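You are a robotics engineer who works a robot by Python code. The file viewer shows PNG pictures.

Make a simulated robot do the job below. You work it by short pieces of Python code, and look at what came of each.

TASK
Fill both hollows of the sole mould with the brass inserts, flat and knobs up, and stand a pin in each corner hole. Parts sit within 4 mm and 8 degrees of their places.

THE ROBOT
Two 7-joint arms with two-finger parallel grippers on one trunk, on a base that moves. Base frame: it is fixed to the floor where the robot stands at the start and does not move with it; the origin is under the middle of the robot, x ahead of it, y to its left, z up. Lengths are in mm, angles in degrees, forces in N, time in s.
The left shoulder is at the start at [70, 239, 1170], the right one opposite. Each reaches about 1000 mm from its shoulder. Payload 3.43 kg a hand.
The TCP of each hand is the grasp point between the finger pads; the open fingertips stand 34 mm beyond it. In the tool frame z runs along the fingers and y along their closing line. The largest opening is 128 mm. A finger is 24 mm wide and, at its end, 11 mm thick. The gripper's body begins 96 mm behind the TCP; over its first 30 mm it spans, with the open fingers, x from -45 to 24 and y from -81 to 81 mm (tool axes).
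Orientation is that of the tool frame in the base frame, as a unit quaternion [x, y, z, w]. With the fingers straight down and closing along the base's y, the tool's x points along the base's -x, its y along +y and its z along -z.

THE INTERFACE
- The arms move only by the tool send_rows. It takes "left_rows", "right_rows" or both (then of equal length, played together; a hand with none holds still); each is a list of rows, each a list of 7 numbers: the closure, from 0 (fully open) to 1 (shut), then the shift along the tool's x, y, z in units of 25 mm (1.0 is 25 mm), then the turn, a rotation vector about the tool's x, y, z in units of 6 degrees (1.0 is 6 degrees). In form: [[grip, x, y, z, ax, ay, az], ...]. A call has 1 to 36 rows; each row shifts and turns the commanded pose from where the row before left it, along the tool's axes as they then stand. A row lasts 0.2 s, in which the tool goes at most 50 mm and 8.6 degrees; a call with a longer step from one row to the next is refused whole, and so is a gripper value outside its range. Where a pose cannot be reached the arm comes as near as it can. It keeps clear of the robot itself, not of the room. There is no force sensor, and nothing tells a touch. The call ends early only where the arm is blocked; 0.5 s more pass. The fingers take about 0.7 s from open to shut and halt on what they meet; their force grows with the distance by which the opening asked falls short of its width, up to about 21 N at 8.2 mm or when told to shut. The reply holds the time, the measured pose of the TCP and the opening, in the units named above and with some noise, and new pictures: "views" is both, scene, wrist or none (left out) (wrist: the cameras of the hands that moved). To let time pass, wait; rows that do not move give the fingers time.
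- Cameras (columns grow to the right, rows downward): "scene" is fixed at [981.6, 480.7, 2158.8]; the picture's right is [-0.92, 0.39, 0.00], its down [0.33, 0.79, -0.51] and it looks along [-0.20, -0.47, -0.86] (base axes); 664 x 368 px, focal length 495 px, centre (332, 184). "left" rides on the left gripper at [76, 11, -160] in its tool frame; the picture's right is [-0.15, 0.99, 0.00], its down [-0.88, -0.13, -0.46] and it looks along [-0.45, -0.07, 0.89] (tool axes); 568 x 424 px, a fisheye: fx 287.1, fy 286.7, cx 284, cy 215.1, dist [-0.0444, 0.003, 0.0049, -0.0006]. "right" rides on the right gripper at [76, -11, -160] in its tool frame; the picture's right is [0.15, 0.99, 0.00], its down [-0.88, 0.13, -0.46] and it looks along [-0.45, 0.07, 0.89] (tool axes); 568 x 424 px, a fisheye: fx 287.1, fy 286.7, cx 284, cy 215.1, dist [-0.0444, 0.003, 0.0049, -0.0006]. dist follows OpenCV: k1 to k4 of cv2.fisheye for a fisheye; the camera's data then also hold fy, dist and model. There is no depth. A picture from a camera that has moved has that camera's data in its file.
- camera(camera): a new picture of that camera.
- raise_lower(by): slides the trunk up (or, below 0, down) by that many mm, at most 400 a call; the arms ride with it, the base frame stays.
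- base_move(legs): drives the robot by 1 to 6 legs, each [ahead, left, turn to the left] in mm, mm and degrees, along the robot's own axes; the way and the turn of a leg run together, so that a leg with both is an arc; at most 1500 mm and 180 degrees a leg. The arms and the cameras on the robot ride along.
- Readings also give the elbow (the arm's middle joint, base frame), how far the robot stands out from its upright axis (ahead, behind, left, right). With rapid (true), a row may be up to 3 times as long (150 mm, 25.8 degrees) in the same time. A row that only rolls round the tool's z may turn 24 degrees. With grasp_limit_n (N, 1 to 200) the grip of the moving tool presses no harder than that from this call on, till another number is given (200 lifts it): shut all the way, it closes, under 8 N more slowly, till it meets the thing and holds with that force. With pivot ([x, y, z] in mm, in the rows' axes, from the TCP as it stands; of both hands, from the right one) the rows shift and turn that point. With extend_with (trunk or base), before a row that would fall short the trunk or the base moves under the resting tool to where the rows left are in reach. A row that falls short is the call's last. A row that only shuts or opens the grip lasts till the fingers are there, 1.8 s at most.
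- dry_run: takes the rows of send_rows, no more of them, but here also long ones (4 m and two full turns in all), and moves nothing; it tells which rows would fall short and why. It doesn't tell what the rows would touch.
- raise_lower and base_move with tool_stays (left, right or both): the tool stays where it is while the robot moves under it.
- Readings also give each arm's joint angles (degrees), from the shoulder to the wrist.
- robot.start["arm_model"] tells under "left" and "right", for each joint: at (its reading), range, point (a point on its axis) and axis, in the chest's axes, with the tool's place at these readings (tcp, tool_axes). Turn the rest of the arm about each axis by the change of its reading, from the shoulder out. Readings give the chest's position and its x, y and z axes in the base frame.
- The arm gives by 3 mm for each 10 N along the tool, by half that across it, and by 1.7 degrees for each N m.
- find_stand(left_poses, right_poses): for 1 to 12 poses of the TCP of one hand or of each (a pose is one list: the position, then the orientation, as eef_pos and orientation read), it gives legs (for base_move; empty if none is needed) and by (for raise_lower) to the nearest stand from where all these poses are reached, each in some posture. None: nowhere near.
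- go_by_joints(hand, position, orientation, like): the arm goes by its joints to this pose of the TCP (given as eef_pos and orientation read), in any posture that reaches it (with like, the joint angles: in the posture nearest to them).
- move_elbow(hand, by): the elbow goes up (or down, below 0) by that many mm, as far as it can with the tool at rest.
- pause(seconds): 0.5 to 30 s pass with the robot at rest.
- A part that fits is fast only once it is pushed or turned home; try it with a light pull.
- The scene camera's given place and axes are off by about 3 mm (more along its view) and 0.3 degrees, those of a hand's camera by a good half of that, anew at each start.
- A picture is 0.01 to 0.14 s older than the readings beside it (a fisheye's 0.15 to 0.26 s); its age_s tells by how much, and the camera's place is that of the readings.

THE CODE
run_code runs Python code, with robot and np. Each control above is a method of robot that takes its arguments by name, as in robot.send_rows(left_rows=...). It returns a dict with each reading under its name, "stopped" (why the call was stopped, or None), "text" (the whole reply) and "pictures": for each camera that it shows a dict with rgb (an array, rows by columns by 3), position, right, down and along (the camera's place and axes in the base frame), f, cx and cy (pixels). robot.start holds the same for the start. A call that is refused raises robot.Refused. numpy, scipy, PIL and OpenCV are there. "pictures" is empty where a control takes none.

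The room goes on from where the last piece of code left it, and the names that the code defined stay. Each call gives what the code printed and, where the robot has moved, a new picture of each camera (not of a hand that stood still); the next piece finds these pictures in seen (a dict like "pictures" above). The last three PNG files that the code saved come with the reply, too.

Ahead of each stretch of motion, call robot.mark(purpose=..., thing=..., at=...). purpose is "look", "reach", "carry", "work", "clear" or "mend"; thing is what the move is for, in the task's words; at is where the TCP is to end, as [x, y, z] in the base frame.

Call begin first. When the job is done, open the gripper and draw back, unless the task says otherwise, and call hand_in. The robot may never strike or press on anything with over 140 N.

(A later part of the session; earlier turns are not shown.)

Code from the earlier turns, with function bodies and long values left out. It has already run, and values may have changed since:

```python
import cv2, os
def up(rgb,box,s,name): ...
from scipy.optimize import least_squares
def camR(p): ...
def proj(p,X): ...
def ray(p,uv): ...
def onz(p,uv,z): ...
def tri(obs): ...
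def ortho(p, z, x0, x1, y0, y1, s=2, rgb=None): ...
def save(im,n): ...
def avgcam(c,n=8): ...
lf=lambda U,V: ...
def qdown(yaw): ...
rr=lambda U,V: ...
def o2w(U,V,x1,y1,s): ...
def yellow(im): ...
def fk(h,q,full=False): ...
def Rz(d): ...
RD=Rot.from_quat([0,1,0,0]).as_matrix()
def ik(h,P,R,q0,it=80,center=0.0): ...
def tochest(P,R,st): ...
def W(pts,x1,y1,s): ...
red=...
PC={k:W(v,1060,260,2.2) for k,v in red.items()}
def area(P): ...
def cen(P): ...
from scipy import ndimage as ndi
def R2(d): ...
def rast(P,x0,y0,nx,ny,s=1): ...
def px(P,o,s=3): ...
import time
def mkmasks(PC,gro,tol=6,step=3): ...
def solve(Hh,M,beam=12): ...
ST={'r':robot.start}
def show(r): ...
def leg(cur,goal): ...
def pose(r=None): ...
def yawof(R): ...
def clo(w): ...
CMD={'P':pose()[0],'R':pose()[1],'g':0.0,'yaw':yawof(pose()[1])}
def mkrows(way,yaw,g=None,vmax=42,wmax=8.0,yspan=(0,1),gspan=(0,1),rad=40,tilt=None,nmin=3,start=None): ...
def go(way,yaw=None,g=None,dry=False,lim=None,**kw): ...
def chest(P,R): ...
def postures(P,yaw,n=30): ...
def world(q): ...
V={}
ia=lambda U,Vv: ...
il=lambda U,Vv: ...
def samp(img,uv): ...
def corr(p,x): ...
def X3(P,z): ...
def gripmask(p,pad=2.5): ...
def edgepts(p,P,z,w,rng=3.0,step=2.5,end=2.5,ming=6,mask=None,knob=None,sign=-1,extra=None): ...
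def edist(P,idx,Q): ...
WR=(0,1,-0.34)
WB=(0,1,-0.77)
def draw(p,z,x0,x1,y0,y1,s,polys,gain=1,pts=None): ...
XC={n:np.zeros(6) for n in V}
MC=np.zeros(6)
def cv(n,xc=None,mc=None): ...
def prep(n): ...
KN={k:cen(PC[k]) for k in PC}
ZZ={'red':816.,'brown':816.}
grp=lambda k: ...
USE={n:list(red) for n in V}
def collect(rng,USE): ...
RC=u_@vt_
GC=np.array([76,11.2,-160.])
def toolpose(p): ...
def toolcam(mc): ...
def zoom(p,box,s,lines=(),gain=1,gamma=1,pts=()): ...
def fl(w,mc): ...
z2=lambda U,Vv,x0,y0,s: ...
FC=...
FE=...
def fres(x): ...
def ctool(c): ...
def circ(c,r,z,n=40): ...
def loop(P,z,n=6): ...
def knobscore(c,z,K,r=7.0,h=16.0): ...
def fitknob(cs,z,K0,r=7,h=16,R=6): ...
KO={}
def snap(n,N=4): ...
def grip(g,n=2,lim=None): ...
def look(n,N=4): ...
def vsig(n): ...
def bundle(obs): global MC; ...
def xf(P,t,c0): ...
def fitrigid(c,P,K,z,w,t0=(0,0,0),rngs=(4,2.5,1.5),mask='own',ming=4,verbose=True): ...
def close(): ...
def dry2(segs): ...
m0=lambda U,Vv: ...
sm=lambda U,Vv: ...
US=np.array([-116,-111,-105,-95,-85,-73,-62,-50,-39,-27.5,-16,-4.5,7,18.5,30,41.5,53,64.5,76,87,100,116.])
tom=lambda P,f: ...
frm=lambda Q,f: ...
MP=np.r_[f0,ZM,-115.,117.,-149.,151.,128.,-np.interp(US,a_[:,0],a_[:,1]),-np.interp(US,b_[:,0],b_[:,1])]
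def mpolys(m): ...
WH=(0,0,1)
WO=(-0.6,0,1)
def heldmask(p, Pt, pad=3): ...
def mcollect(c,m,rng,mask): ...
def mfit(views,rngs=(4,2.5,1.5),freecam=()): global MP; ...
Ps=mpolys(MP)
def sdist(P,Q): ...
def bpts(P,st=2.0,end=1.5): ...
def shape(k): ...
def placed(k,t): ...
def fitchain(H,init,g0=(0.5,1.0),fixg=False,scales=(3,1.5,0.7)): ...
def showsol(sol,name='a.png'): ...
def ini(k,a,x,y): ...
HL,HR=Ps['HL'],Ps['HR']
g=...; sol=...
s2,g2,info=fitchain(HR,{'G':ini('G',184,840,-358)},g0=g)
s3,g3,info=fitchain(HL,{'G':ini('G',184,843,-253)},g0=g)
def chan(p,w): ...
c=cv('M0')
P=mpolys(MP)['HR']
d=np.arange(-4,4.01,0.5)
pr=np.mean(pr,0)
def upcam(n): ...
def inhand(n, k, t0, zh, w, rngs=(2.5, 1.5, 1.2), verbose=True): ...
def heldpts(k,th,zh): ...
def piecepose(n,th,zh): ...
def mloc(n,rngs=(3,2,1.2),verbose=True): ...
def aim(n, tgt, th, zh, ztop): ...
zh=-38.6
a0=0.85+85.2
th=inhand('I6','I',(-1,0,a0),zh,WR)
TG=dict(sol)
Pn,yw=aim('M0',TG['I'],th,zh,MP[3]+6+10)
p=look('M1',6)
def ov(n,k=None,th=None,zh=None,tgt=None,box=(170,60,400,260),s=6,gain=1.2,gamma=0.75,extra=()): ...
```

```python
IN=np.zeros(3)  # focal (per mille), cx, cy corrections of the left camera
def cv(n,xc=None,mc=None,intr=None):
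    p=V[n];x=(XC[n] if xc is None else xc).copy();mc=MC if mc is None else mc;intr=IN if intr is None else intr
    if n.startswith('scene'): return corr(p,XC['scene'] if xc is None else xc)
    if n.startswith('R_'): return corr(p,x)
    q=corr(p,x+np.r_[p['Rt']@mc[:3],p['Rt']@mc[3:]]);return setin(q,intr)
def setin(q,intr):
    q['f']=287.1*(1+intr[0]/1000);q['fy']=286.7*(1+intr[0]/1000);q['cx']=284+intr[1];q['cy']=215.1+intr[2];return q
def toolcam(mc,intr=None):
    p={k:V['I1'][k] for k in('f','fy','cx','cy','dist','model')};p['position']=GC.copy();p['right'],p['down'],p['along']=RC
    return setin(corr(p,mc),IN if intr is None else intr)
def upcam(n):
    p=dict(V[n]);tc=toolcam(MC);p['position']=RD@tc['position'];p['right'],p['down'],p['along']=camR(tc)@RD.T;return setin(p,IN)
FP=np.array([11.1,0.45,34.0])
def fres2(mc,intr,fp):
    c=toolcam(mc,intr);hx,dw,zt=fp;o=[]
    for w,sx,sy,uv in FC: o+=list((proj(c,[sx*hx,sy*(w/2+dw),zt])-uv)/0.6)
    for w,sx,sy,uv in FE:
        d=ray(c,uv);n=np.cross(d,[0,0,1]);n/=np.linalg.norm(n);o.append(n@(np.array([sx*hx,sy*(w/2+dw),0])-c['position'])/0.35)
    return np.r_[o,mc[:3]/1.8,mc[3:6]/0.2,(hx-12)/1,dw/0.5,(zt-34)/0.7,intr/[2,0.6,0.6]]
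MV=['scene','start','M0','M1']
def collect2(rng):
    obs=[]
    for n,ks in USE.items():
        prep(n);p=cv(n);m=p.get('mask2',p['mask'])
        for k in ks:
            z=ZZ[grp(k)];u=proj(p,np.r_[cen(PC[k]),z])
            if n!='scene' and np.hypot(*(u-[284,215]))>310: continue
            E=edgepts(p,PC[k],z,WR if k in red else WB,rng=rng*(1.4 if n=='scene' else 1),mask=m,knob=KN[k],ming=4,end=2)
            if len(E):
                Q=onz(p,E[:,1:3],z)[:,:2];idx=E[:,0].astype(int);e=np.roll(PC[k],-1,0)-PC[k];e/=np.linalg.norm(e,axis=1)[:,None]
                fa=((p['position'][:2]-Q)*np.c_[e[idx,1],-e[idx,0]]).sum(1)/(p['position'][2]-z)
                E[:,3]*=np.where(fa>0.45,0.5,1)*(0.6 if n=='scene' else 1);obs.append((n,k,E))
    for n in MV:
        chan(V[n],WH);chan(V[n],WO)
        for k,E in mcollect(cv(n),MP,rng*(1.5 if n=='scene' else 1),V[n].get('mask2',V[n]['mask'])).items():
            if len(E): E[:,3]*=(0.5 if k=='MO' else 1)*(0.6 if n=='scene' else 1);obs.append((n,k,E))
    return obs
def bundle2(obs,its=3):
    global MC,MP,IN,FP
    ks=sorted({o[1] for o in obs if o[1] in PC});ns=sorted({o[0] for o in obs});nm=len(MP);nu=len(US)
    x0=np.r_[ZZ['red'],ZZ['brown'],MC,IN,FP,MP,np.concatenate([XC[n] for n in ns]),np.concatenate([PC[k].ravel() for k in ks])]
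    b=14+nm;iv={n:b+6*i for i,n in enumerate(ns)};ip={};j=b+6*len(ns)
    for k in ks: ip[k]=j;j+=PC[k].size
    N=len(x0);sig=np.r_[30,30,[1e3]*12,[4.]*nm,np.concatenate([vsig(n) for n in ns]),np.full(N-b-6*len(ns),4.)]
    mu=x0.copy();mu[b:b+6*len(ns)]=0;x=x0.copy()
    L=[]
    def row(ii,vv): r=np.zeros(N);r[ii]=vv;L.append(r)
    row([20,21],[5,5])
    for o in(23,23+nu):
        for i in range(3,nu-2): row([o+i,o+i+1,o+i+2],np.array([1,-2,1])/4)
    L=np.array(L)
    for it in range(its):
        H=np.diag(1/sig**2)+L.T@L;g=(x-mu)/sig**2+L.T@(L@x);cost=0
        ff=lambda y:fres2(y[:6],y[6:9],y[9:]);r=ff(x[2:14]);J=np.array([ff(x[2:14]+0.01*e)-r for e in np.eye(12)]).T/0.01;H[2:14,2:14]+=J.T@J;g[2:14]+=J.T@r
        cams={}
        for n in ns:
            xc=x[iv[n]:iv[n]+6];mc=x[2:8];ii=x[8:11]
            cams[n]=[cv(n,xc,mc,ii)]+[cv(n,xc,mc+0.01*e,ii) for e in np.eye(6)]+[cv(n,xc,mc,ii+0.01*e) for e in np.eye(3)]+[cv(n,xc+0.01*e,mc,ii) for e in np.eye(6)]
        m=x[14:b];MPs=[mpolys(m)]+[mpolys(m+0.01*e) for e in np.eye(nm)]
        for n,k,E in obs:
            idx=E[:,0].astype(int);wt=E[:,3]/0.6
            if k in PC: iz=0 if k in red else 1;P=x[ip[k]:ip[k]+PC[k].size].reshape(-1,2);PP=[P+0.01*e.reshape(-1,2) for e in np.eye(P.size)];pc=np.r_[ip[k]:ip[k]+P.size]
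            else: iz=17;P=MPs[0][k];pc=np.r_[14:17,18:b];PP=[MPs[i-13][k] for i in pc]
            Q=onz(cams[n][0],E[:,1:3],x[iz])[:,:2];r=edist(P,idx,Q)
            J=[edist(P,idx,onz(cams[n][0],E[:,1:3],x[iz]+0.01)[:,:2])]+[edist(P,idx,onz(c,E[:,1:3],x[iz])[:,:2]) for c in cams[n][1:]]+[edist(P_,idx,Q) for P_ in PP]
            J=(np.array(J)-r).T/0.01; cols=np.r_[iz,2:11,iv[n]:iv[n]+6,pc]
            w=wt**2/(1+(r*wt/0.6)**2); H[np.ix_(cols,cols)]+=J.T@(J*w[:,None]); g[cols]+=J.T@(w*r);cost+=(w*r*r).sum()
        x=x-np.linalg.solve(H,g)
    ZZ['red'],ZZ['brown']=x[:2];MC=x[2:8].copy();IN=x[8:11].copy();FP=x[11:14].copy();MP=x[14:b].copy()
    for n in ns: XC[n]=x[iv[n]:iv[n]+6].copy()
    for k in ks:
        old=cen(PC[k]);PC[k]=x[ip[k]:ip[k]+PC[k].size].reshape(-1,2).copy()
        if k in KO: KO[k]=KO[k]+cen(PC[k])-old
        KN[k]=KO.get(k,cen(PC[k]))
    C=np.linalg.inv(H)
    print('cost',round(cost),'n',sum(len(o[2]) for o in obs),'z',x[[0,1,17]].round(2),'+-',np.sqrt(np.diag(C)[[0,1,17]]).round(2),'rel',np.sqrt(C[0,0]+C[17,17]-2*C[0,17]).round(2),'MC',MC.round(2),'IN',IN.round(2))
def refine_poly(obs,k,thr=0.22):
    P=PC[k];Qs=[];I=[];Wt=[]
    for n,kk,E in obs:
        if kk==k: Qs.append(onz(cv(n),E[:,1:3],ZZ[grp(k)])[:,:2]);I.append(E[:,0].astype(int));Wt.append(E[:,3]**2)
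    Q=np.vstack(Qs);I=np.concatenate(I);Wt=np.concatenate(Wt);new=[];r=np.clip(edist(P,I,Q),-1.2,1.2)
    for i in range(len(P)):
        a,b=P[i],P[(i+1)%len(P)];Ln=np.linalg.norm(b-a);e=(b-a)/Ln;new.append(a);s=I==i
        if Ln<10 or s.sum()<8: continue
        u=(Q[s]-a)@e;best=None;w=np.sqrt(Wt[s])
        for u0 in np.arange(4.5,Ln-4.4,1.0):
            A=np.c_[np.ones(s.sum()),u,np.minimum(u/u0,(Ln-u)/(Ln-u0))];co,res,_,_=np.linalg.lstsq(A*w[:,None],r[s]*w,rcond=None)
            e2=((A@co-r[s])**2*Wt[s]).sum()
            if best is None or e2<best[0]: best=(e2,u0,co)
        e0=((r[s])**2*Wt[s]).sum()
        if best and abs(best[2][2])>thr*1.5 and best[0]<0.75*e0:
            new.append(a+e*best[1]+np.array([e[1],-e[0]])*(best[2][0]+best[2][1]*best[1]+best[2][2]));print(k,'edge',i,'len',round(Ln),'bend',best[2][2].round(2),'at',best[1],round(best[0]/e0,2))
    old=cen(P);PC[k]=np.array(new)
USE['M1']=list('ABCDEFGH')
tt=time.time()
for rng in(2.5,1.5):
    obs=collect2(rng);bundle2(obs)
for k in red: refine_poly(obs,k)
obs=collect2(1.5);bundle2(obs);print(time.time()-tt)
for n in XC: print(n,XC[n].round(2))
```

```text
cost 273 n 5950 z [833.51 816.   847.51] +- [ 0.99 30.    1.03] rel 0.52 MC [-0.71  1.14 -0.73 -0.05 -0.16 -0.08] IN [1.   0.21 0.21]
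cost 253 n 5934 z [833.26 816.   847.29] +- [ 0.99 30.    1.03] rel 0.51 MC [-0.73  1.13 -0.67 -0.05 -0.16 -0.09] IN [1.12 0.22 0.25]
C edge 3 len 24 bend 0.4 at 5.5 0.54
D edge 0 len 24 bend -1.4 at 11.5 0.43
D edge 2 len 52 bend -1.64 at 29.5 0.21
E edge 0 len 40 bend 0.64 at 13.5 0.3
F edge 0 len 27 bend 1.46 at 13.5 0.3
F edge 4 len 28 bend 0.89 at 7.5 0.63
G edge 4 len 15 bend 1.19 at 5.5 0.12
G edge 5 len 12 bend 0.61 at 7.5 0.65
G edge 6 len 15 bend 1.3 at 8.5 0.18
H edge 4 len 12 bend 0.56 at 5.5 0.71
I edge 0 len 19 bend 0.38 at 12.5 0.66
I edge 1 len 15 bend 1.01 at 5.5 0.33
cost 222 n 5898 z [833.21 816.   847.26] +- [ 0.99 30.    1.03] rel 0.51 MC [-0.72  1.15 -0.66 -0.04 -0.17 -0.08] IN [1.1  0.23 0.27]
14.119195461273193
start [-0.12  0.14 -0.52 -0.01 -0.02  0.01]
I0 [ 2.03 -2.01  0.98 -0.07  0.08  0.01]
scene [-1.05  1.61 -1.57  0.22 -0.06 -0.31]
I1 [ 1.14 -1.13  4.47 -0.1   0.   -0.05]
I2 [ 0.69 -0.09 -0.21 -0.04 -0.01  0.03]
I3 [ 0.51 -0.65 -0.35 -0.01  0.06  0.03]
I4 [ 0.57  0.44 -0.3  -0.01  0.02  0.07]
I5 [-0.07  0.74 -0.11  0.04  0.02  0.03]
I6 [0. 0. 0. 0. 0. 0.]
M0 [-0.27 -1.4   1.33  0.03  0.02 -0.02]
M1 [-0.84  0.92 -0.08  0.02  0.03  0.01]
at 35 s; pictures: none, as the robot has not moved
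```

```python
for k in red: refine_poly(obs,k)
obs=collect2(1.5);bundle2(obs)
for k in red:
    KO[k],sc=fitknob([cv(n) for n in('start','I0','I1')+(('I4','I5','M0') if k!='I' else ())],ZZ['red'],KO[k],6.8,16,2);KN[k]=KO[k]
Ps=mpolys(MP);HL,HR=Ps['HL'],Ps['HR'];print(MP[:9],area(HL))
sol,g,info=fitchain(HL,{k:TG[k]+[0.5,0,0] for k in'IBDE'})
print(g);[print(k,sol[k],info[k]) for k in sol]
s2,g2,info=fitchain(HR,{'G':TG['G']},g0=g);print(s2,g2,info)
TG.update(sol);TG.update(s2);showsol(TG)
P,Rt=ctool(cv('I5'));zh=ZZ['red']-P[2];print('zh',zh)
th=inhand('I6','I',th,zh,WR)
for n in('M0','M1'):
  for w in[(0,1,-0.59),(0,1,0)]: print(n,w,end='');inhand(n,'I',th,zh,w)
# groove spacing
for k,n,gd in[('E','I5',104),('E','I4',104),('G','I5',2),('C','I4',30),('D','I4',100)]:
    c=cv(n);img=chan(V[n],(0.5,0.5,0));G=np.stack(np.meshgrid(np.arange(-45,45,.4),np.arange(-45,45,.4)),-1).reshape(-1,2)
    G=G[(sdist(shape(k),G)<-3)&(np.linalg.norm(G,axis=1)>9)];v=np.log(samp(img,proj(c,X3(G+KO[k],ZZ['red']))));A=np.c_[np.ones(len(G)),G,G**2,G[:,0]*G[:,1]];v-=A@np.linalg.lstsq(A,v,rcond=None)[0]
    from scipy.optimize import minimize
    def F(x):
        u=G@np.array([np.cos(np.radians(x[0])),np.sin(np.radians(x[0]))]);return -sum(abs((v*np.exp(2j*np.pi*h*u/x[1])).mean()) for h in(1,2,3))
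    s=min((minimize(F,[-TG.get(k,[0,0,gd])[2]-1.6+d,8],method='Nelder-Mead',options={'initial_simplex':np.array([[0,0],[2,0],[0,.2]])+[-TG.get(k,[0,0,gd])[2]-1.6+d,8]}) for d in(-3,3)),key=lambda s:s.fun);print(k,n,s.x,'-> turn',(MP[2]-s.x[0])%180,s.fun)
```

```text
G edge 3 len 30 bend 0.35 at 25.5 0.74
I edge 3 len 10 bend 0.47 at 5.5 0.64
cost 221 n 5892 z [833.19 816.   847.26] +- [ 0.99 30.    1.03] rel 0.51 MC [-0.73  1.16 -0.64 -0.04 -0.17 -0.08] IN [1.04 0.24 0.28]
[ 941.782 -311.142   -1.611  847.259 -117.04   117.019 -151.425  151.425  129.736] 16901.730969610377
[0.347 0.751]
I [ 851.004 -256.986  135.341] {'wall': (-0.1, 0.4, 0.7), 'B': (0.7, 0.7, 0.8)}
B [ 884.21  -258.68   272.867] {'wall': (0.0, 0.2, 1.1), 'I': (0.7, 0.7, 0.8), 'D': (0.7, 0.8, 0.8)}
D [ 918.505 -264.039  283.048] {'wall': (0.1, 0.3, 0.9), 'B': (0.7, 0.8, 0.8), 'E': (0.7, 0.7, 0.8)}
E [ 959.308 -256.008  285.133] {'wall': (0.2, 1.7, 33.2), 'D': (0.7, 0.8, 34.0)}
{'G': array([ 842.926, -359.843,  184.435])} [0.76  0.751] {'G': {'wall': (0.4, 0.9, 30.6)}}
zh -38.97118471020485
 rigid [-1.24 -0.8  85.71] n 37 mean -0.03 mad 0.05
M0 (0, 1, -0.59) rigid [-1.34 -0.42 86.05] n 35 mean -0.06 mad 0.17
M0 (0, 1, 0) rigid [-1.26 -0.46 86.32] n 33 mean -0.05 mad 0.16
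M1 (0, 1, -0.59) rigid [-1.11 -0.33 85.41] n 36 mean 0.06 mad 0.1
M1 (0, 1, 0) rigid [-1.26 -0.61 85.35] n 37 mean 0.15 mad 0.28
E I5 [-287.133    7.975] -> turn 105.52189721348736 -0.14880985580632827
E I4 [-287.119    7.964] -> turn 105.50741476474468 -0.14326790950327561
G I5 [-186.127    7.943] -> turn 4.515994306730676 -0.1001079844642503
C I4 [-25.479   8.097] -> turn 23.8674904537197 -0.09156201953151756
D I4 [-284.975    8.01 ] -> turn 103.36406799354467 -0.0683836511057939
at 35 s; pictures: a.png
```

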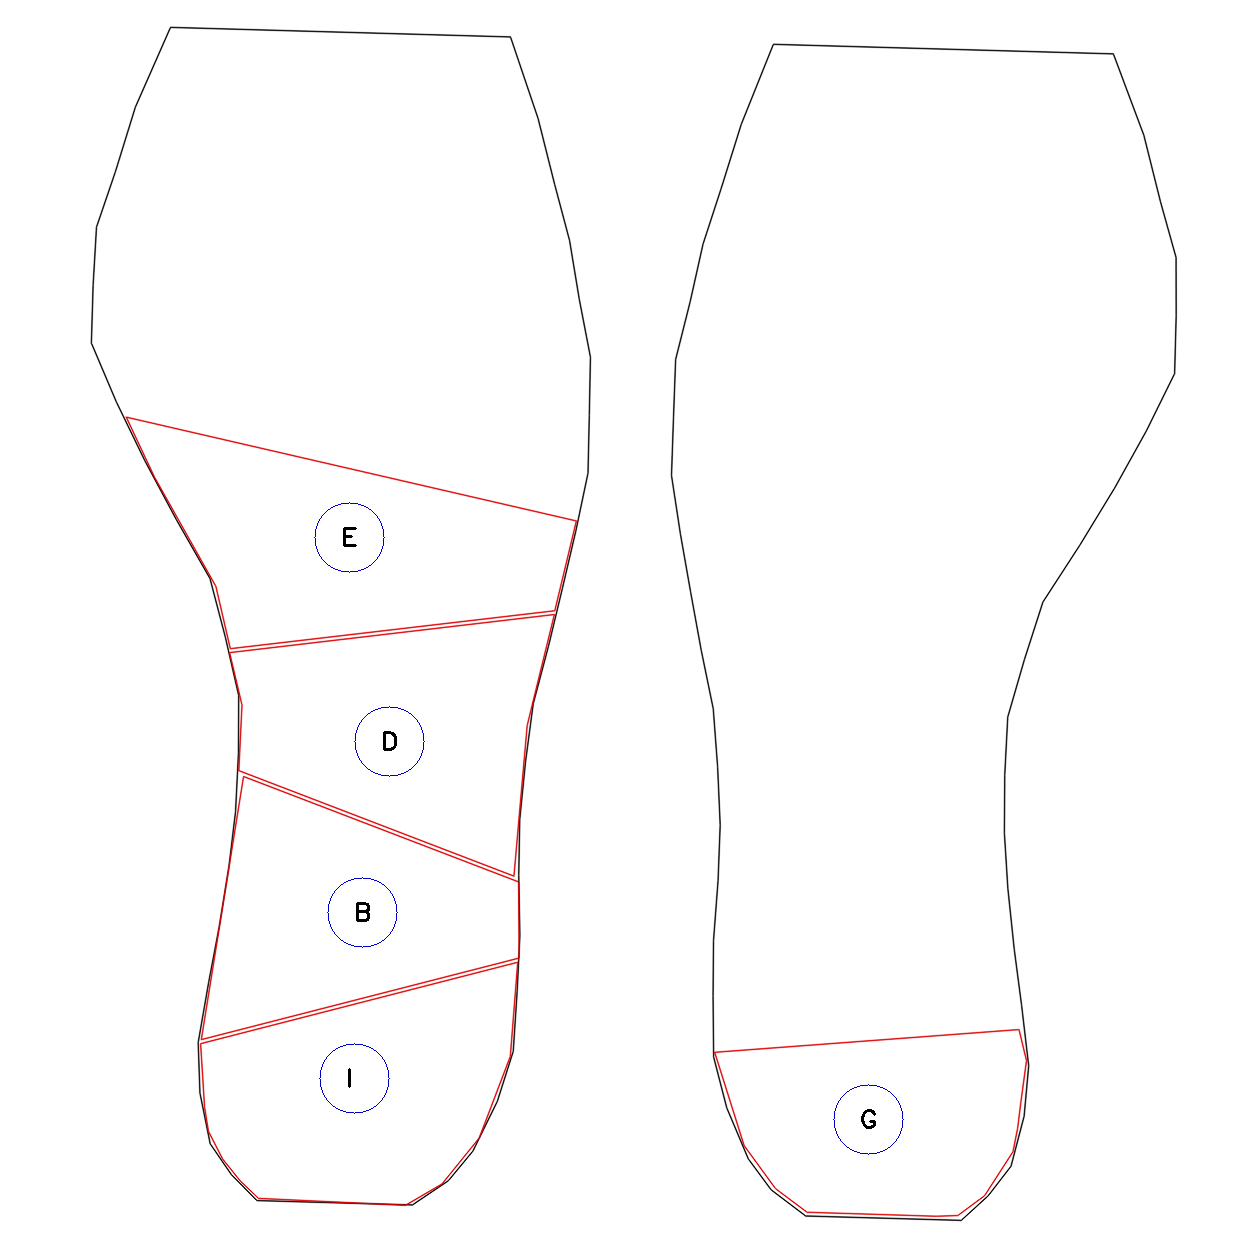

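```python
th=np.array([-1.24,-0.4,85.7]);zh=-39.0
tI=TG['I']+[0.4,0,0]
mloc('M1')
Pn,yw=aim('M1',tI,th,zh,MP[3]+6+2)
go([Pn],yw,vmax=4)
p=look('M2',6);p['mask2']=heldmask(p,heldpts('I',th,zh));XC['M2']=XC['M1'].copy();mloc('M2')
aim('M2',tI,th,zh,MP[3]+6+2)
inhand('M2','I',th,zh,(0,1,-0.59))
save(ov('M2','I',th,zh,box=(210,120,350,240),s=10),'a.png')
```

```text
mloc M1 [-0.87  0.91 -0.07  0.    0.04  0.03] n 385 mad 0.08
 insert at [ 848.86 -255.9   865.61] 135.5 error [-2.54  1.09] 0.16 bottom over rim 12.3 tilt [-0.01 -0.08]
t 36.4 n 4 P [ 852.  -257.4  891.7] err [-1.1 -0.9 -0.8] rot err [ 0.15 -0.06 -0.09] w 14.2 q [-50.4, 141.3, -28.4, 120.9, 138.9, 1.5, 94.3] elb [825.2, -261.0, 1467.8]
M2 cam-tcp - cmd [-0.2 -1.9 -0.1] reading - cmd [-0.9 -0.9 -1. ] rot [ 0.19 -0.05 -0.07]
 mloc M2 [-0.5   1.41  1.47  0.05  0.07  0.02] n 375 mad 0.1
 insert at [ 851.69 -257.8   854.85] 135.54 error [ 0.28 -0.81] 0.2 bottom over rim 1.6 tilt [ 0.03 -0.24]
 rigid [-1.12  0.02 85.92] n 38 mean 0.04 mad 0.07
at 37 s; pictures: scene, left, a.png
```

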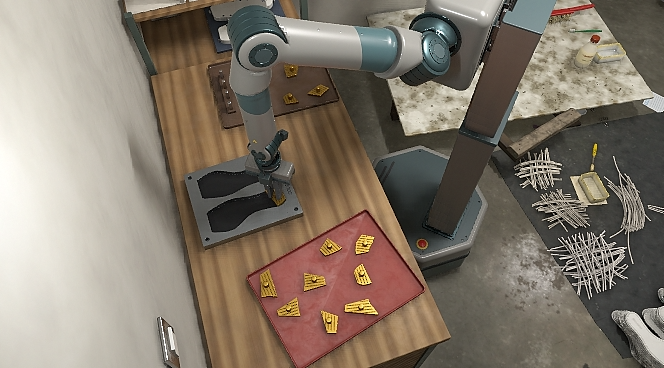

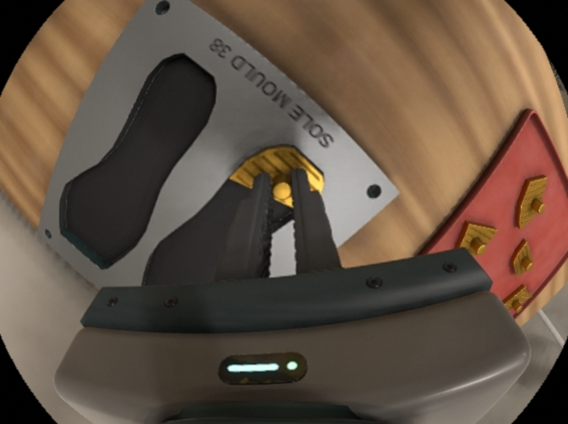

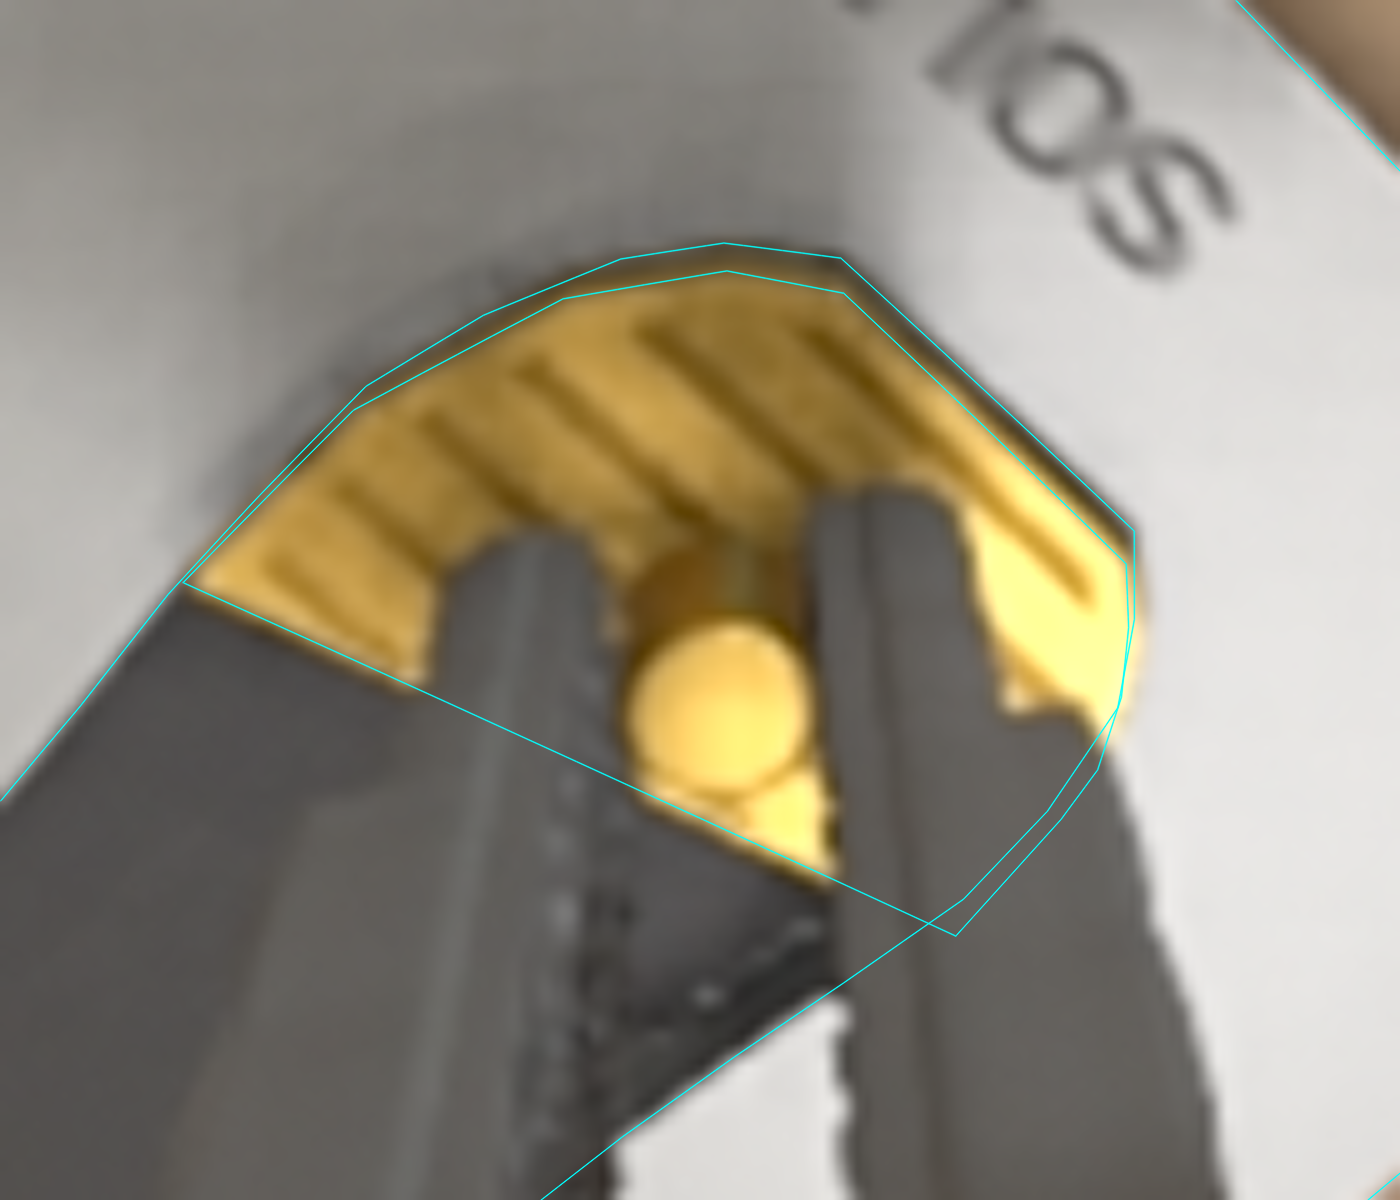

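```python
for n in('I6','M0','M1','M2'):
    g=V[n]['rgb']; r_=g[185:197,262:300].mean(0); y_=r_[:,0]-r_[:,2]; 
    print(n,V[n]['w'],np.round(y_).astype(int).tolist())
save(np.hstack([zoom(V[n],(250,155,315,225),7,gamma=0.6) for n in('I6','M0','M1','M2')]),'a.png')
for w in[(0,1,-0.59),(0,1,-0.3),(0,1,0),(0,1,-1)]: print(w,end='');inhand('M2','I',th,zh,w)
```

```text
I6 14.2 [14, 13, 12, 10, 9, 9, 10, 17, 28, 39, 45, 45, 44, 45, 48, 50, 52, 52, 51, 50, 49, 49, 47, 44, 42, 41, 44, 51, 57, 59, 53, 39, 25, 16, 13, 13, 13, 12]
M0 14.2 [6, 6, 6, 5, 5, 4, 4, 4, 7, 15, 27, 41, 52, 60, 65, 68, 70, 72, 73, 73, 73, 71, 69, 65, 62, 59, 56, 50, 38, 23, 12, 6, 5, 5, 5, 5, 5, 5]
M1 14.2 [5, 5, 5, 4, 3, 2, 2, 2, 6, 17, 37, 64, 89, 109, 123, 133, 141, 147, 152, 156, 159, 160, 161, 161, 159, 155, 143, 118, 84, 49, 23, 10, 7, 7, 7, 8, 8, 8]
M2 14.2 [4, 4, 4, 3, 3, 3, 2, 2, 6, 17, 38, 64, 90, 110, 123, 133, 141, 147, 152, 156, 158, 159, 159, 159, 157, 153, 142, 119, 85, 49, 23, 10, 6, 5, 6, 7, 7, 7]
(0, 1, -0.59) rigid [-1.12  0.02 85.92] n 38 mean 0.04 mad 0.07
(0, 1, -0.3) rigid [-1.07  0.04 85.86] n 38 mean 0.04 mad 0.09
(0, 1, 0) rigid [-1.04  0.05 85.83] n 38 mean 0.03 mad 0.1
(0, 1, -1) rigid [-1.37 -0.06 86.25] n 37 mean 0.06 mad 0.06
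at 37 s; pictures: a.png
```

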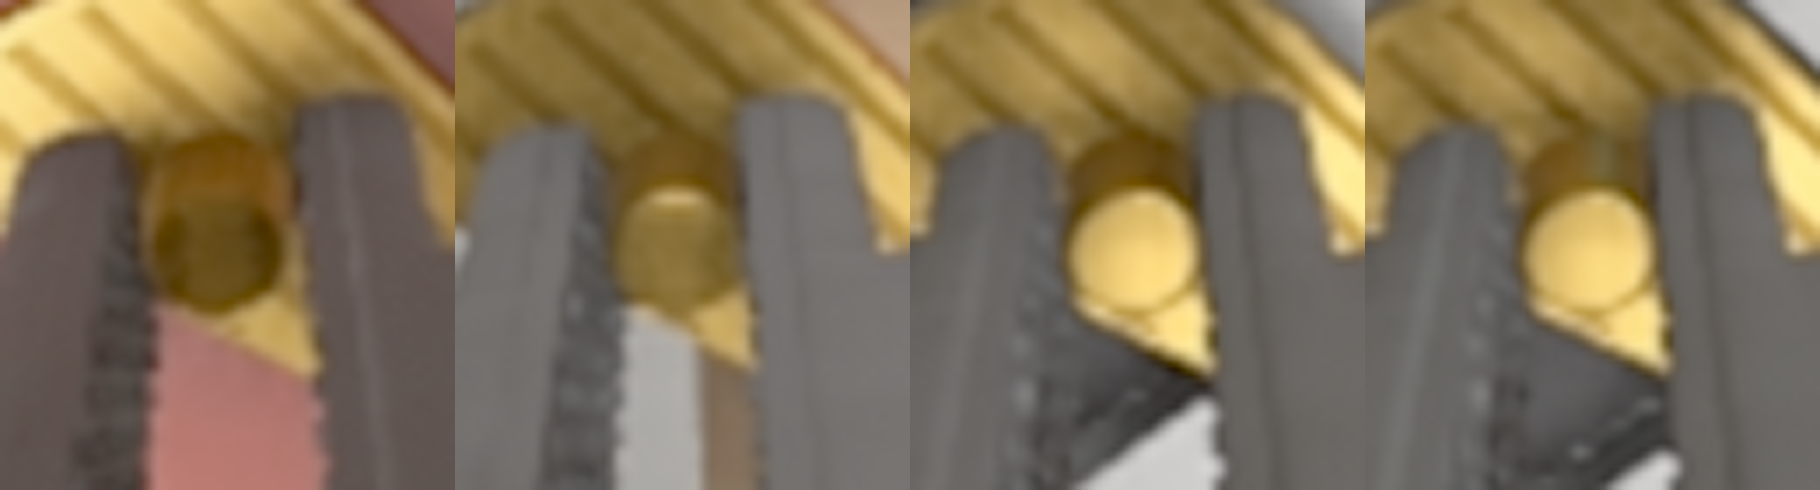

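```python
def texalign(nref,thref,n,k,zh,verbose=True):
    P=shape(k);G=np.stack(np.meshgrid(np.arange(-50,50,.35),np.arange(-50,50,.35),indexing='ij'),-1);g=G.reshape(-1,2)
    ok=((sdist(P,g)<-1.3)&(np.linalg.norm(g,axis=1)>8)).reshape(G.shape[:2])
    def patch(n,t):
        c=upcam(n);uv=proj(c,X3(G@R2(t[2]).T+t[:2],zh));return np.log(np.maximum(samp(chan(V[n],(0.5,0.5,0)),uv),10)),uv
    a,uv=patch(nref,thref);ui=uv.round().astype(int)
    for m in(V[nref]['mask'],V[n]['mask']): ok&=m[np.clip(ui[...,1],0,423),np.clip(ui[...,0],0,567)]==0
    den=ndi.gaussian_filter(ok*1.,5)+1e-6
    def hp(a): v=(a-ndi.gaussian_filter(a*ok,5)/den)[ok];return v/v.std()
    A=hp(a);s=least_squares(lambda t:(hp(patch(n,t)[0])-A),thref,diff_step=None,x_scale=[1,1,1],jac='3-point',loss='soft_l1')
    if verbose: print(' tex',n,s.x.round(2),'ncc',round(1-(s.fun**2).mean()/2,2),ok.sum())
    return s.x
for n in('M0','M1','M2'): tx=texalign('I6',np.array([-1.24,-0.8,85.71]),n,'I',zh)
```

```text
tex M0 [-1.03 -0.13 85.95] ncc 0.9 5533
 tex M1 [-0.37  0.42 86.29] ncc 0.82 5533
 tex M2 [-0.39  0.39 86.25] ncc 0.81 5533
at 37 s; pictures: none, as the robot has not moved
```

```python
th=np.array([-1.17,-0.25,85.9])
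Pn,yw=aim('M2',tI,th,zh,MP[3]+6-3)
go([np.r_[Pn[:2],CMD['P'][2]-0.5],Pn],yw,vmax=2,rad=0.3,yspan=(0,0.4))
p=look('M3',6);p['mask2']=heldmask(p,heldpts('I',th,zh));XC['M3']=XC['M2'].copy();mloc('M3')
aim('M3',tI,th,zh,MP[3]+6-13)
inhand('M3','I',th,zh,(0,1,-0.59));texalign('M2',th,'M3','I',zh)
save(ov('M3','I',th,zh,box=(210,120,350,240),s=8),'a.png')
```

```text
insert at [ 851.62 -257.65  854.85] 135.74 error [ 0.21 -0.66] 0.4 bottom over rim 1.6 tilt [ 0.03 -0.24]
t 38.0 n 4 P [ 850.9 -257.6  888.1] err [-2.  -1.8  0.2] rot err [ 0.21  0.1  -0.2 ] w 14.2 q [-51.3, 141.3, -28.2, 120.7, 138.7, 2.0, 94.1] elb [825.5, -262.4, 1462.5]
M3 cam-tcp - cmd [ 0.1 -0.3  1.1] reading - cmd [-2.  -1.7  0.1] rot [ 0.19 -0.01 -0.12]
 mloc M3 [-1.39  0.15  0.4  -0.03  0.02 -0.1 ] n 374 mad 0.09
 insert at [ 851.08 -257.05  850.33] 135.17 error [-0.33 -0.07] -0.17 bottom over rim -2.9 tilt [ 0.01 -0.16]
 rigid [-0.94 -0.12 85.69] n 38 mean -0.04 mad 0.12
 tex M3 [-1.15 -0.25 85.87] ncc 0.99 5440
at 39 s; pictures: scene, left, a.png
```

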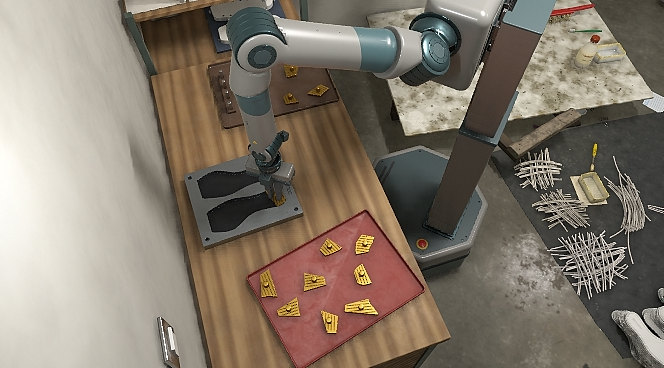

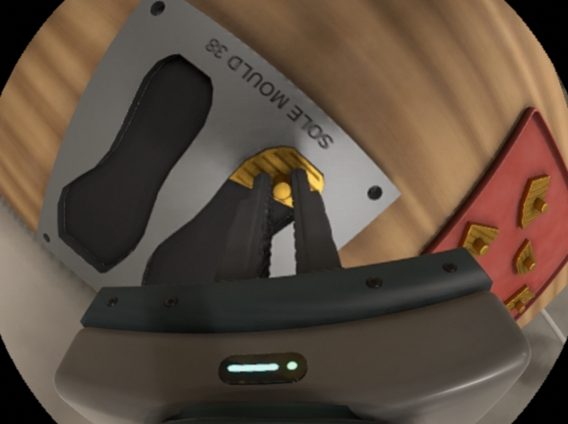

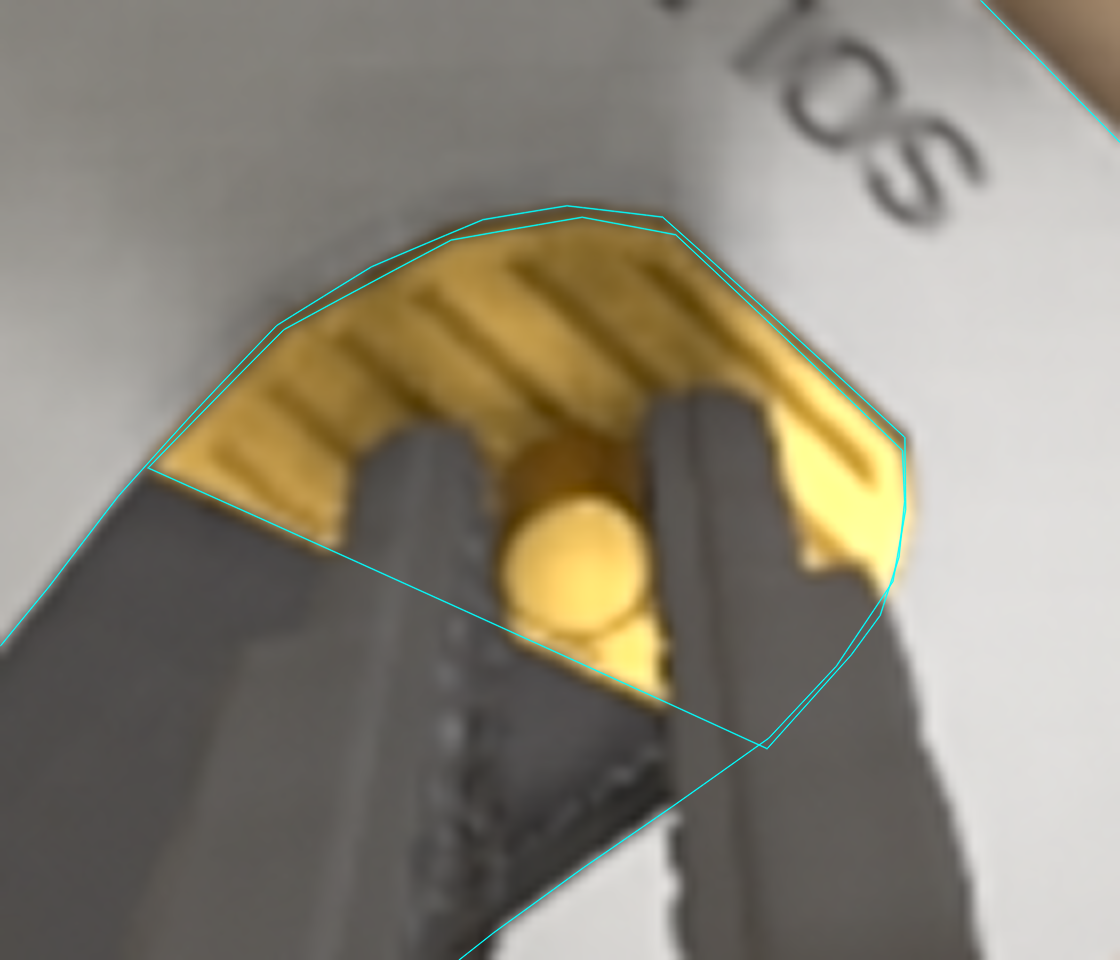

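```python
Pn,yw=aim('M3',TG['I']+[0.1,0,0],th,zh,MP[3]+6-13.3)
go([Pn],yw,vmax=4)
p=look('M4',6);p['mask2']=heldmask(p,heldpts('I',th,zh));XC['M4']=XC['M3'].copy();mloc('M4')
aim('M4',TG['I'],th,zh,MP[3]+6-13)
texalign('M2',th,'M4','I',zh)
save(ov('M4','I',th,zh,box=(210,120,350,240),s=8),'a.png')
```

```text
insert at [ 851.08 -257.05  850.33] 135.17 error [-0.03 -0.07] -0.17 bottom over rim -2.9 tilt [ 0.01 -0.16]
t 39.6 n 4 P [ 851.1 -257.2  879.6] err [-1.8 -1.5  2.1] rot err [ 0.21  0.1  -0.37] w 14.2 q [-52.9, 141.1, -27.5, 120.1, 138.7, 2.8, 94.2] elb [828.8, -264.4, 1453.9]
M4 cam-tcp - cmd [-1.   0.6  3.2] reading - cmd [-1.8 -1.5  2.1] rot [ 0.16 -0.14 -0.45]
 mloc M4 [-0.1  -1.05  0.85  0.05  0.11  0.05] n 371 mad 0.1
 insert at [ 850.91 -256.9   842.56] 135.16 error [-0.09  0.08] -0.18 bottom over rim -10.7 tilt [-0.03 -0.21]
 tex M4 [-1.12 -0.21 86.  ] ncc 0.97 5440
at 40 s; pictures: scene, left, a.png
```

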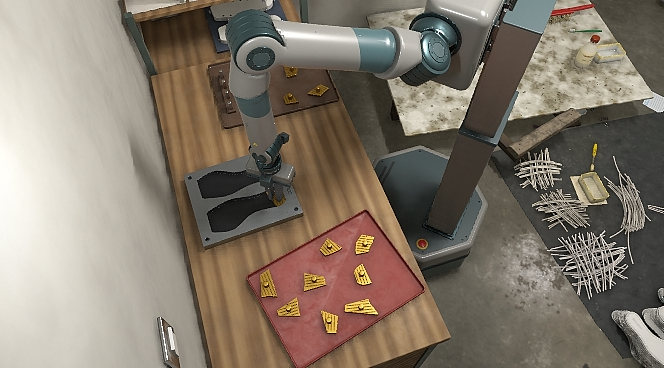

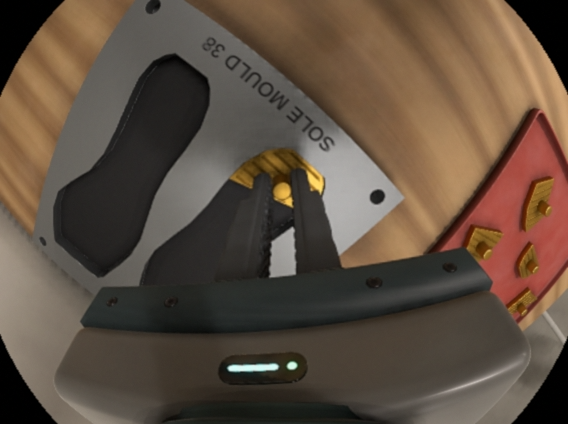

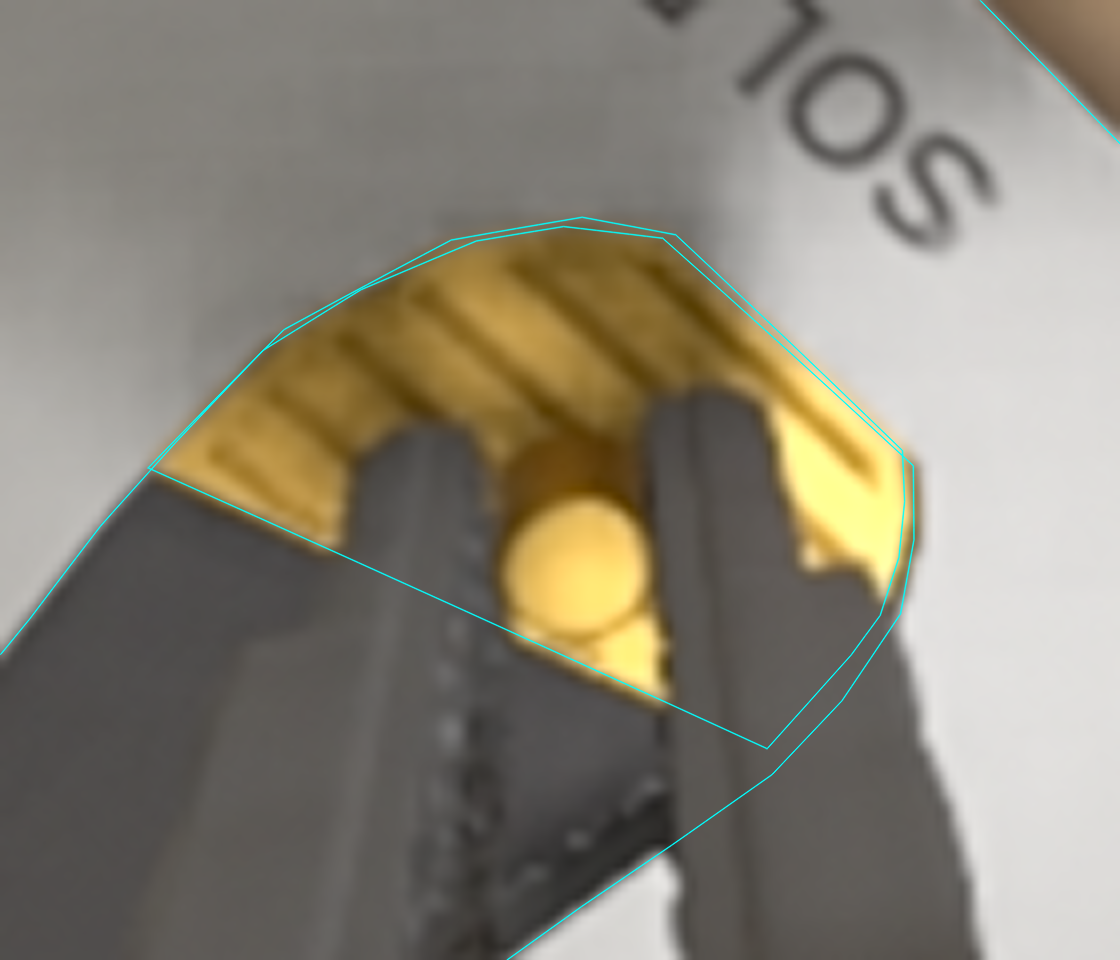

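```python
Ps=mpolys(MP);ds=np.arange(6,18,0.25)
for n in('M0','M1','M2','M3','M4'):
    c=cv(n);img=chan(V[n],WH);m=V[n]['mask2']
    for k in('HL','HR'):
        P=Ps[k];e=np.roll(P,-1,0)-P;L=np.linalg.norm(e,axis=1);nr=np.c_[e[:,1],-e[:,0]]/L[:,None]
        Q=np.vstack([P[i]+e[i]*np.linspace(0,1,int(L[i])+1)[:,None] for i in range(len(P))]);Nn=np.vstack([[nr[i]]*(int(L[i])+1) for i in range(len(P))])
        sl=((Q-c['position'][:2])*Nn).sum(1)/(c['position'][2]-MP[3]);uv=proj(c,X3(Q,MP[3]-12)).round().astype(int);ok=m[np.clip(uv[:,1],0,423),np.clip(uv[:,0],0,567)]==0
        for a,b in((0.25,0.5),(0.5,0.8),(0.8,1.5)):
            s=ok&(sl>a)&(sl<b)
            if s.sum()>25:
                sc=np.array([samp(img,proj(c,X3(Q[s],MP[3]-d))).mean() for d in ds]);j=np.argmax(sc[8:])+8;print(n,k,'slope',sl[s].mean().round(2),'depth',ds[j],'contrast',(sc[j]-np.median(sc)).round(1))
# tray floor height by matching its texture between views
G=np.stack(np.meshgrid(np.arange(720,940,1.),np.arange(-50,150,1.),indexing='ij'),-1);g=G.reshape(-1,2)
ok0=np.all([sdist(PC[k],g)>16 for k in red],0).reshape(G.shape[:2])
for a,b in[('I4','M0'),('start','M0'),('I1','M0'),('I3','start')]:
    out=[]
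    for z in np.arange(818,834,1.):
        ok=ok0.copy();ims=[]
        for n in(a,b):
            uv=proj(cv(n),X3(G,z));ui=proj(cv(n),X3(G,826)).round().astype(int);ok&=V[n]['mask'][np.clip(ui[...,1],0,423),np.clip(ui[...,0],0,567)]==0
            im=np.log(samp(chan(V[n],(0,1,0)),uv));ims.append(ndi.gaussian_filter(im,1.2)-ndi.gaussian_filter(im,4))
        out.append(np.corrcoef(ims[0][ok],ims[1][ok])[0,1])
    print(a,b,818+np.argmax(out),np.round(out,2))
save(np.hstack([zoom(V['M4'],(430,170,568,320),6),zoom(V['I3'],(460,140,568,290),6)]),'a.png')
```

```text
M0 HL slope 0.35 depth 13.25 contrast 2.7
M0 HR slope 0.41 depth 12.75 contrast 1.8
M0 HR slope 0.7 depth 13.25 contrast 5.9
M0 HR slope 0.95 depth 13.0 contrast 4.8
M1 HR slope 0.38 depth 13.25 contrast 7.1
M1 HR slope 0.66 depth 13.0 contrast 5.5
M1 HR slope 1.15 depth 12.5 contrast 1.2
M2 HR slope 0.39 depth 13.5 contrast 8.1
M2 HR slope 0.63 depth 13.25 contrast 4.6
M2 HR slope 1.15 depth 8.0 contrast 1.4
M3 HR slope 0.4 depth 13.25 contrast 8.5
M3 HR slope 1.14 depth 13.25 contrast 3.5
M4 HR slope 0.4 depth 13.5 contrast 7.8
M4 HR slope 1.19 depth 8.0 contrast 1.4
I4 M0 830 [-0.07 -0.08 -0.1  -0.12 -0.13 -0.14 -0.13 -0.1  -0.06 -0.02  0.02  0.04  0.05  0.05  0.03  0.02]
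start M0 833 [-0.12 -0.16 -0.19 -0.23 -0.25 -0.25 -0.24 -0.22 -0.19 -0.14 -0.1  -0.05 -0.01  0.02  0.05  0.06]
I1 M0 829 [-0.04 -0.03 -0.03 -0.02 -0.    0.01  0.03  0.05  0.07  0.09  0.11  0.12  0.11  0.09  0.07  0.05]
I3 start 825 [-0.01  0.02  0.06  0.11  0.16  0.19  0.21  0.22  0.21  0.17  0.11  0.04 -0.01 -0.05 -0.07 -0.09]
at 40 s; pictures: a.png
```

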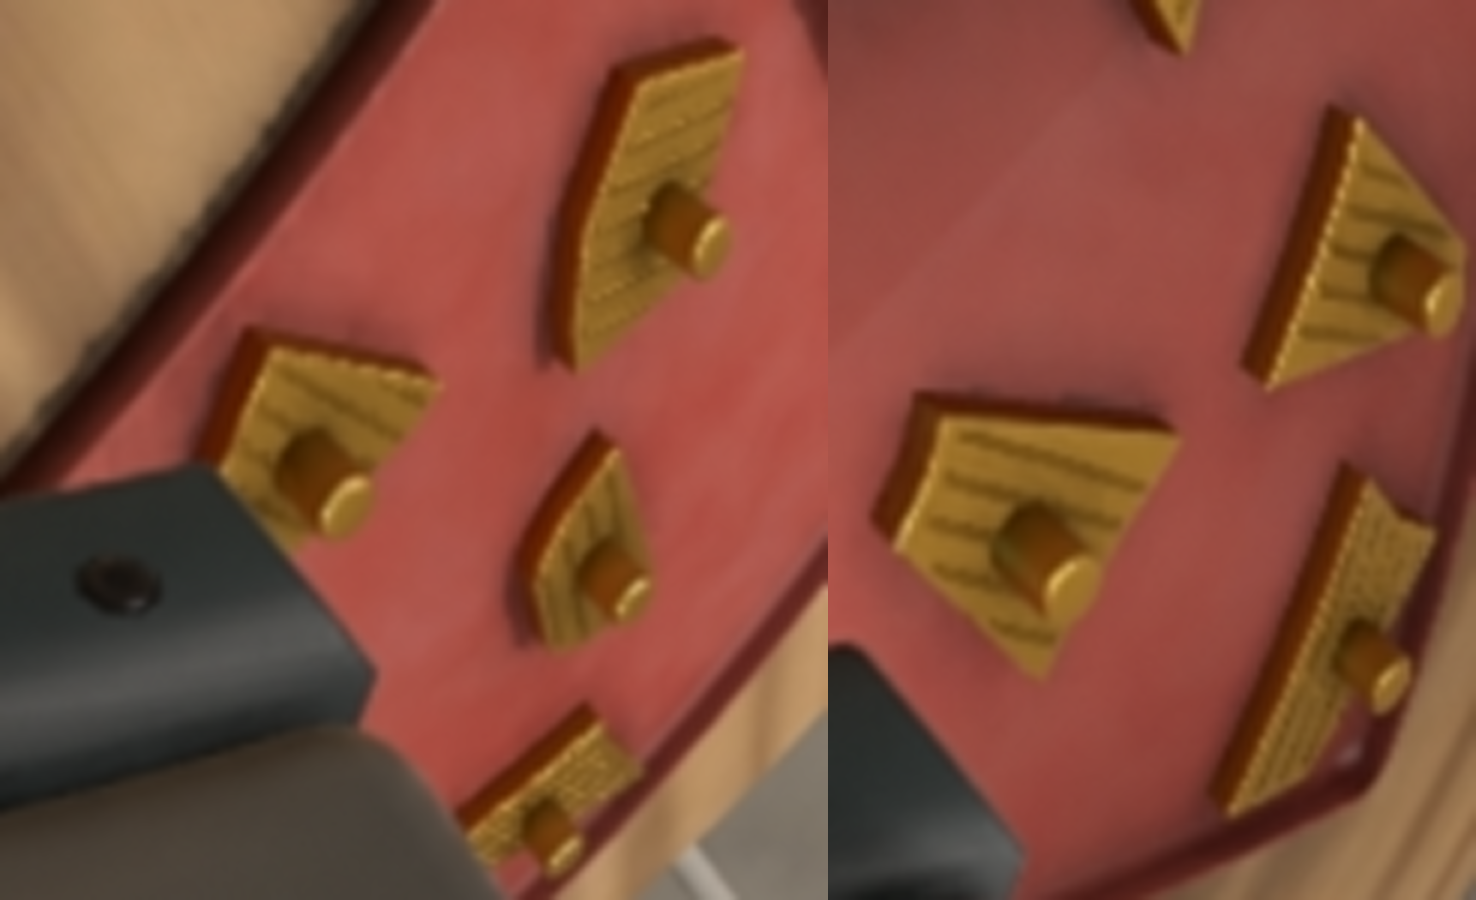

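```python
TH=8.0
robot.mark(purpose='clear',thing='brass insert (left heel)',at=(CMD['P']+[0,0,45]).round().tolist())
def release(w=24,up=2.0):
    r=robot.send_rows(left_rows=[[clo(w),0,0,-up/25,0,0,0],[clo(w),0,0,0,0,0,0]]);ST['r']=r;CMD['g']=clo(w);CMD['P']=CMD['P']+CMD['R']@[0,0,-up];print('w',r['left_gripper_width'],r['stopped'])
    if r['stopped']: raise RuntimeError(r['stopped'])
release()
go([CMD['P']+[0,0,55]],vmax=16)
p=look('M5',6);p['mask2']=p['mask'];mloc('M5')
c=cv('M5');chan(V['M5'],(0,1,-0.3));tp,Q=fitrigid(c,shape('I')+TG['I'][:2],TG['I'][:2],MP[3]-4.8,(0,1,-0.3),(0,0,TG['I'][2]),rngs=(1.5,1.2))
save(ov('M5',box=(190,80,370,240),s=7,extra=[proj(c,loop(placed('I',TG['I']),MP[3]-4.8))]),'a.png')
x,y,z=CMD['P']
dry2([([(x-10,y-60,990),(740,-600,1000)],-70,{}),([(700,-690,930)],-80,{})])
for P,yw in[((740,-600,1000),-70)]:
    for o in postures(P,yw,12): print('  ',o)
```

```text
w 24.0 None
t 42.2 n 5 P [ 850.7 -255.7  933.8] err [-2.2  0.  -0.7] rot err [0.1  0.05 0.14] w 24.0 q [-42.4, 142.1, -31.5, 123.3, 137.9, -3.1, 94.2] elb [800.8, -241.3, 1505.4]
M5 cam-tcp - cmd [-0.8 -1.1 -0.1] reading - cmd [-2.1  0.  -0.6] rot [ 0.28 -0.04  0.15]
 mloc M5 [-0.34  1.78  0.61 -0.02  0.14 -0.07] n 473 mad 0.09
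 rigid [  0.07   0.98 134.87] n 58 mean -0.16 mad 0.14
9 every row is in reach
   (0, [55.0, 39.0, -49.0, 114.0, 71.0, -115.0, 41.0], [821.0, -300.0, 1103.0])
   (0, [55.0, 39.0, -49.0, 114.0, 71.0, -115.0, 41.0], [821.0, -300.0, 1103.0])
   (4, [59.0, 41.0, -54.0, 114.0, 73.0, -111.0, 42.0], [830.0, -295.0, 1122.0])
   (6, [61.0, 42.0, -57.0, 114.0, 75.0, -109.0, 43.0], [836.0, -292.0, 1134.0])
   (6, [61.0, 42.0, -57.0, 114.0, 75.0, -109.0, 43.0], [836.0, -292.0, 1135.0])
   (13, [67.0, 45.0, -67.0, 114.0, 78.0, -102.0, 44.0], [848.0, -286.0, 1170.0])
   (15, [70.0, 45.0, -70.0, 114.0, 79.0, -100.0, 45.0], [851.0, -285.0, 1182.0])
   (21, [77.0, 47.0, -80.0, 114.0, 82.0, -94.0, 46.0], [858.0, -284.0, 1217.0])
   (24, [81.0, 47.0, -85.0, 114.0, 83.0, -91.0, 46.0], [860.0, -284.0, 1234.0])
   (30, [92.0, 47.0, -100.0, 114.0, 88.0, -81.0, 47.0], [863.0, -289.0, 1288.0])
   (30, [97.0, 46.0, -107.0, 114.0, 89.0, -77.0, 47.0], [861.0, -293.0, 1311.0])
   (0, [-60.0, 147.0, 37.0, 114.0, 104.0, -50.0, 44.0], [817.0, -347.0, 1448.0])
at 43 s; pictures: scene, left, a.png
```

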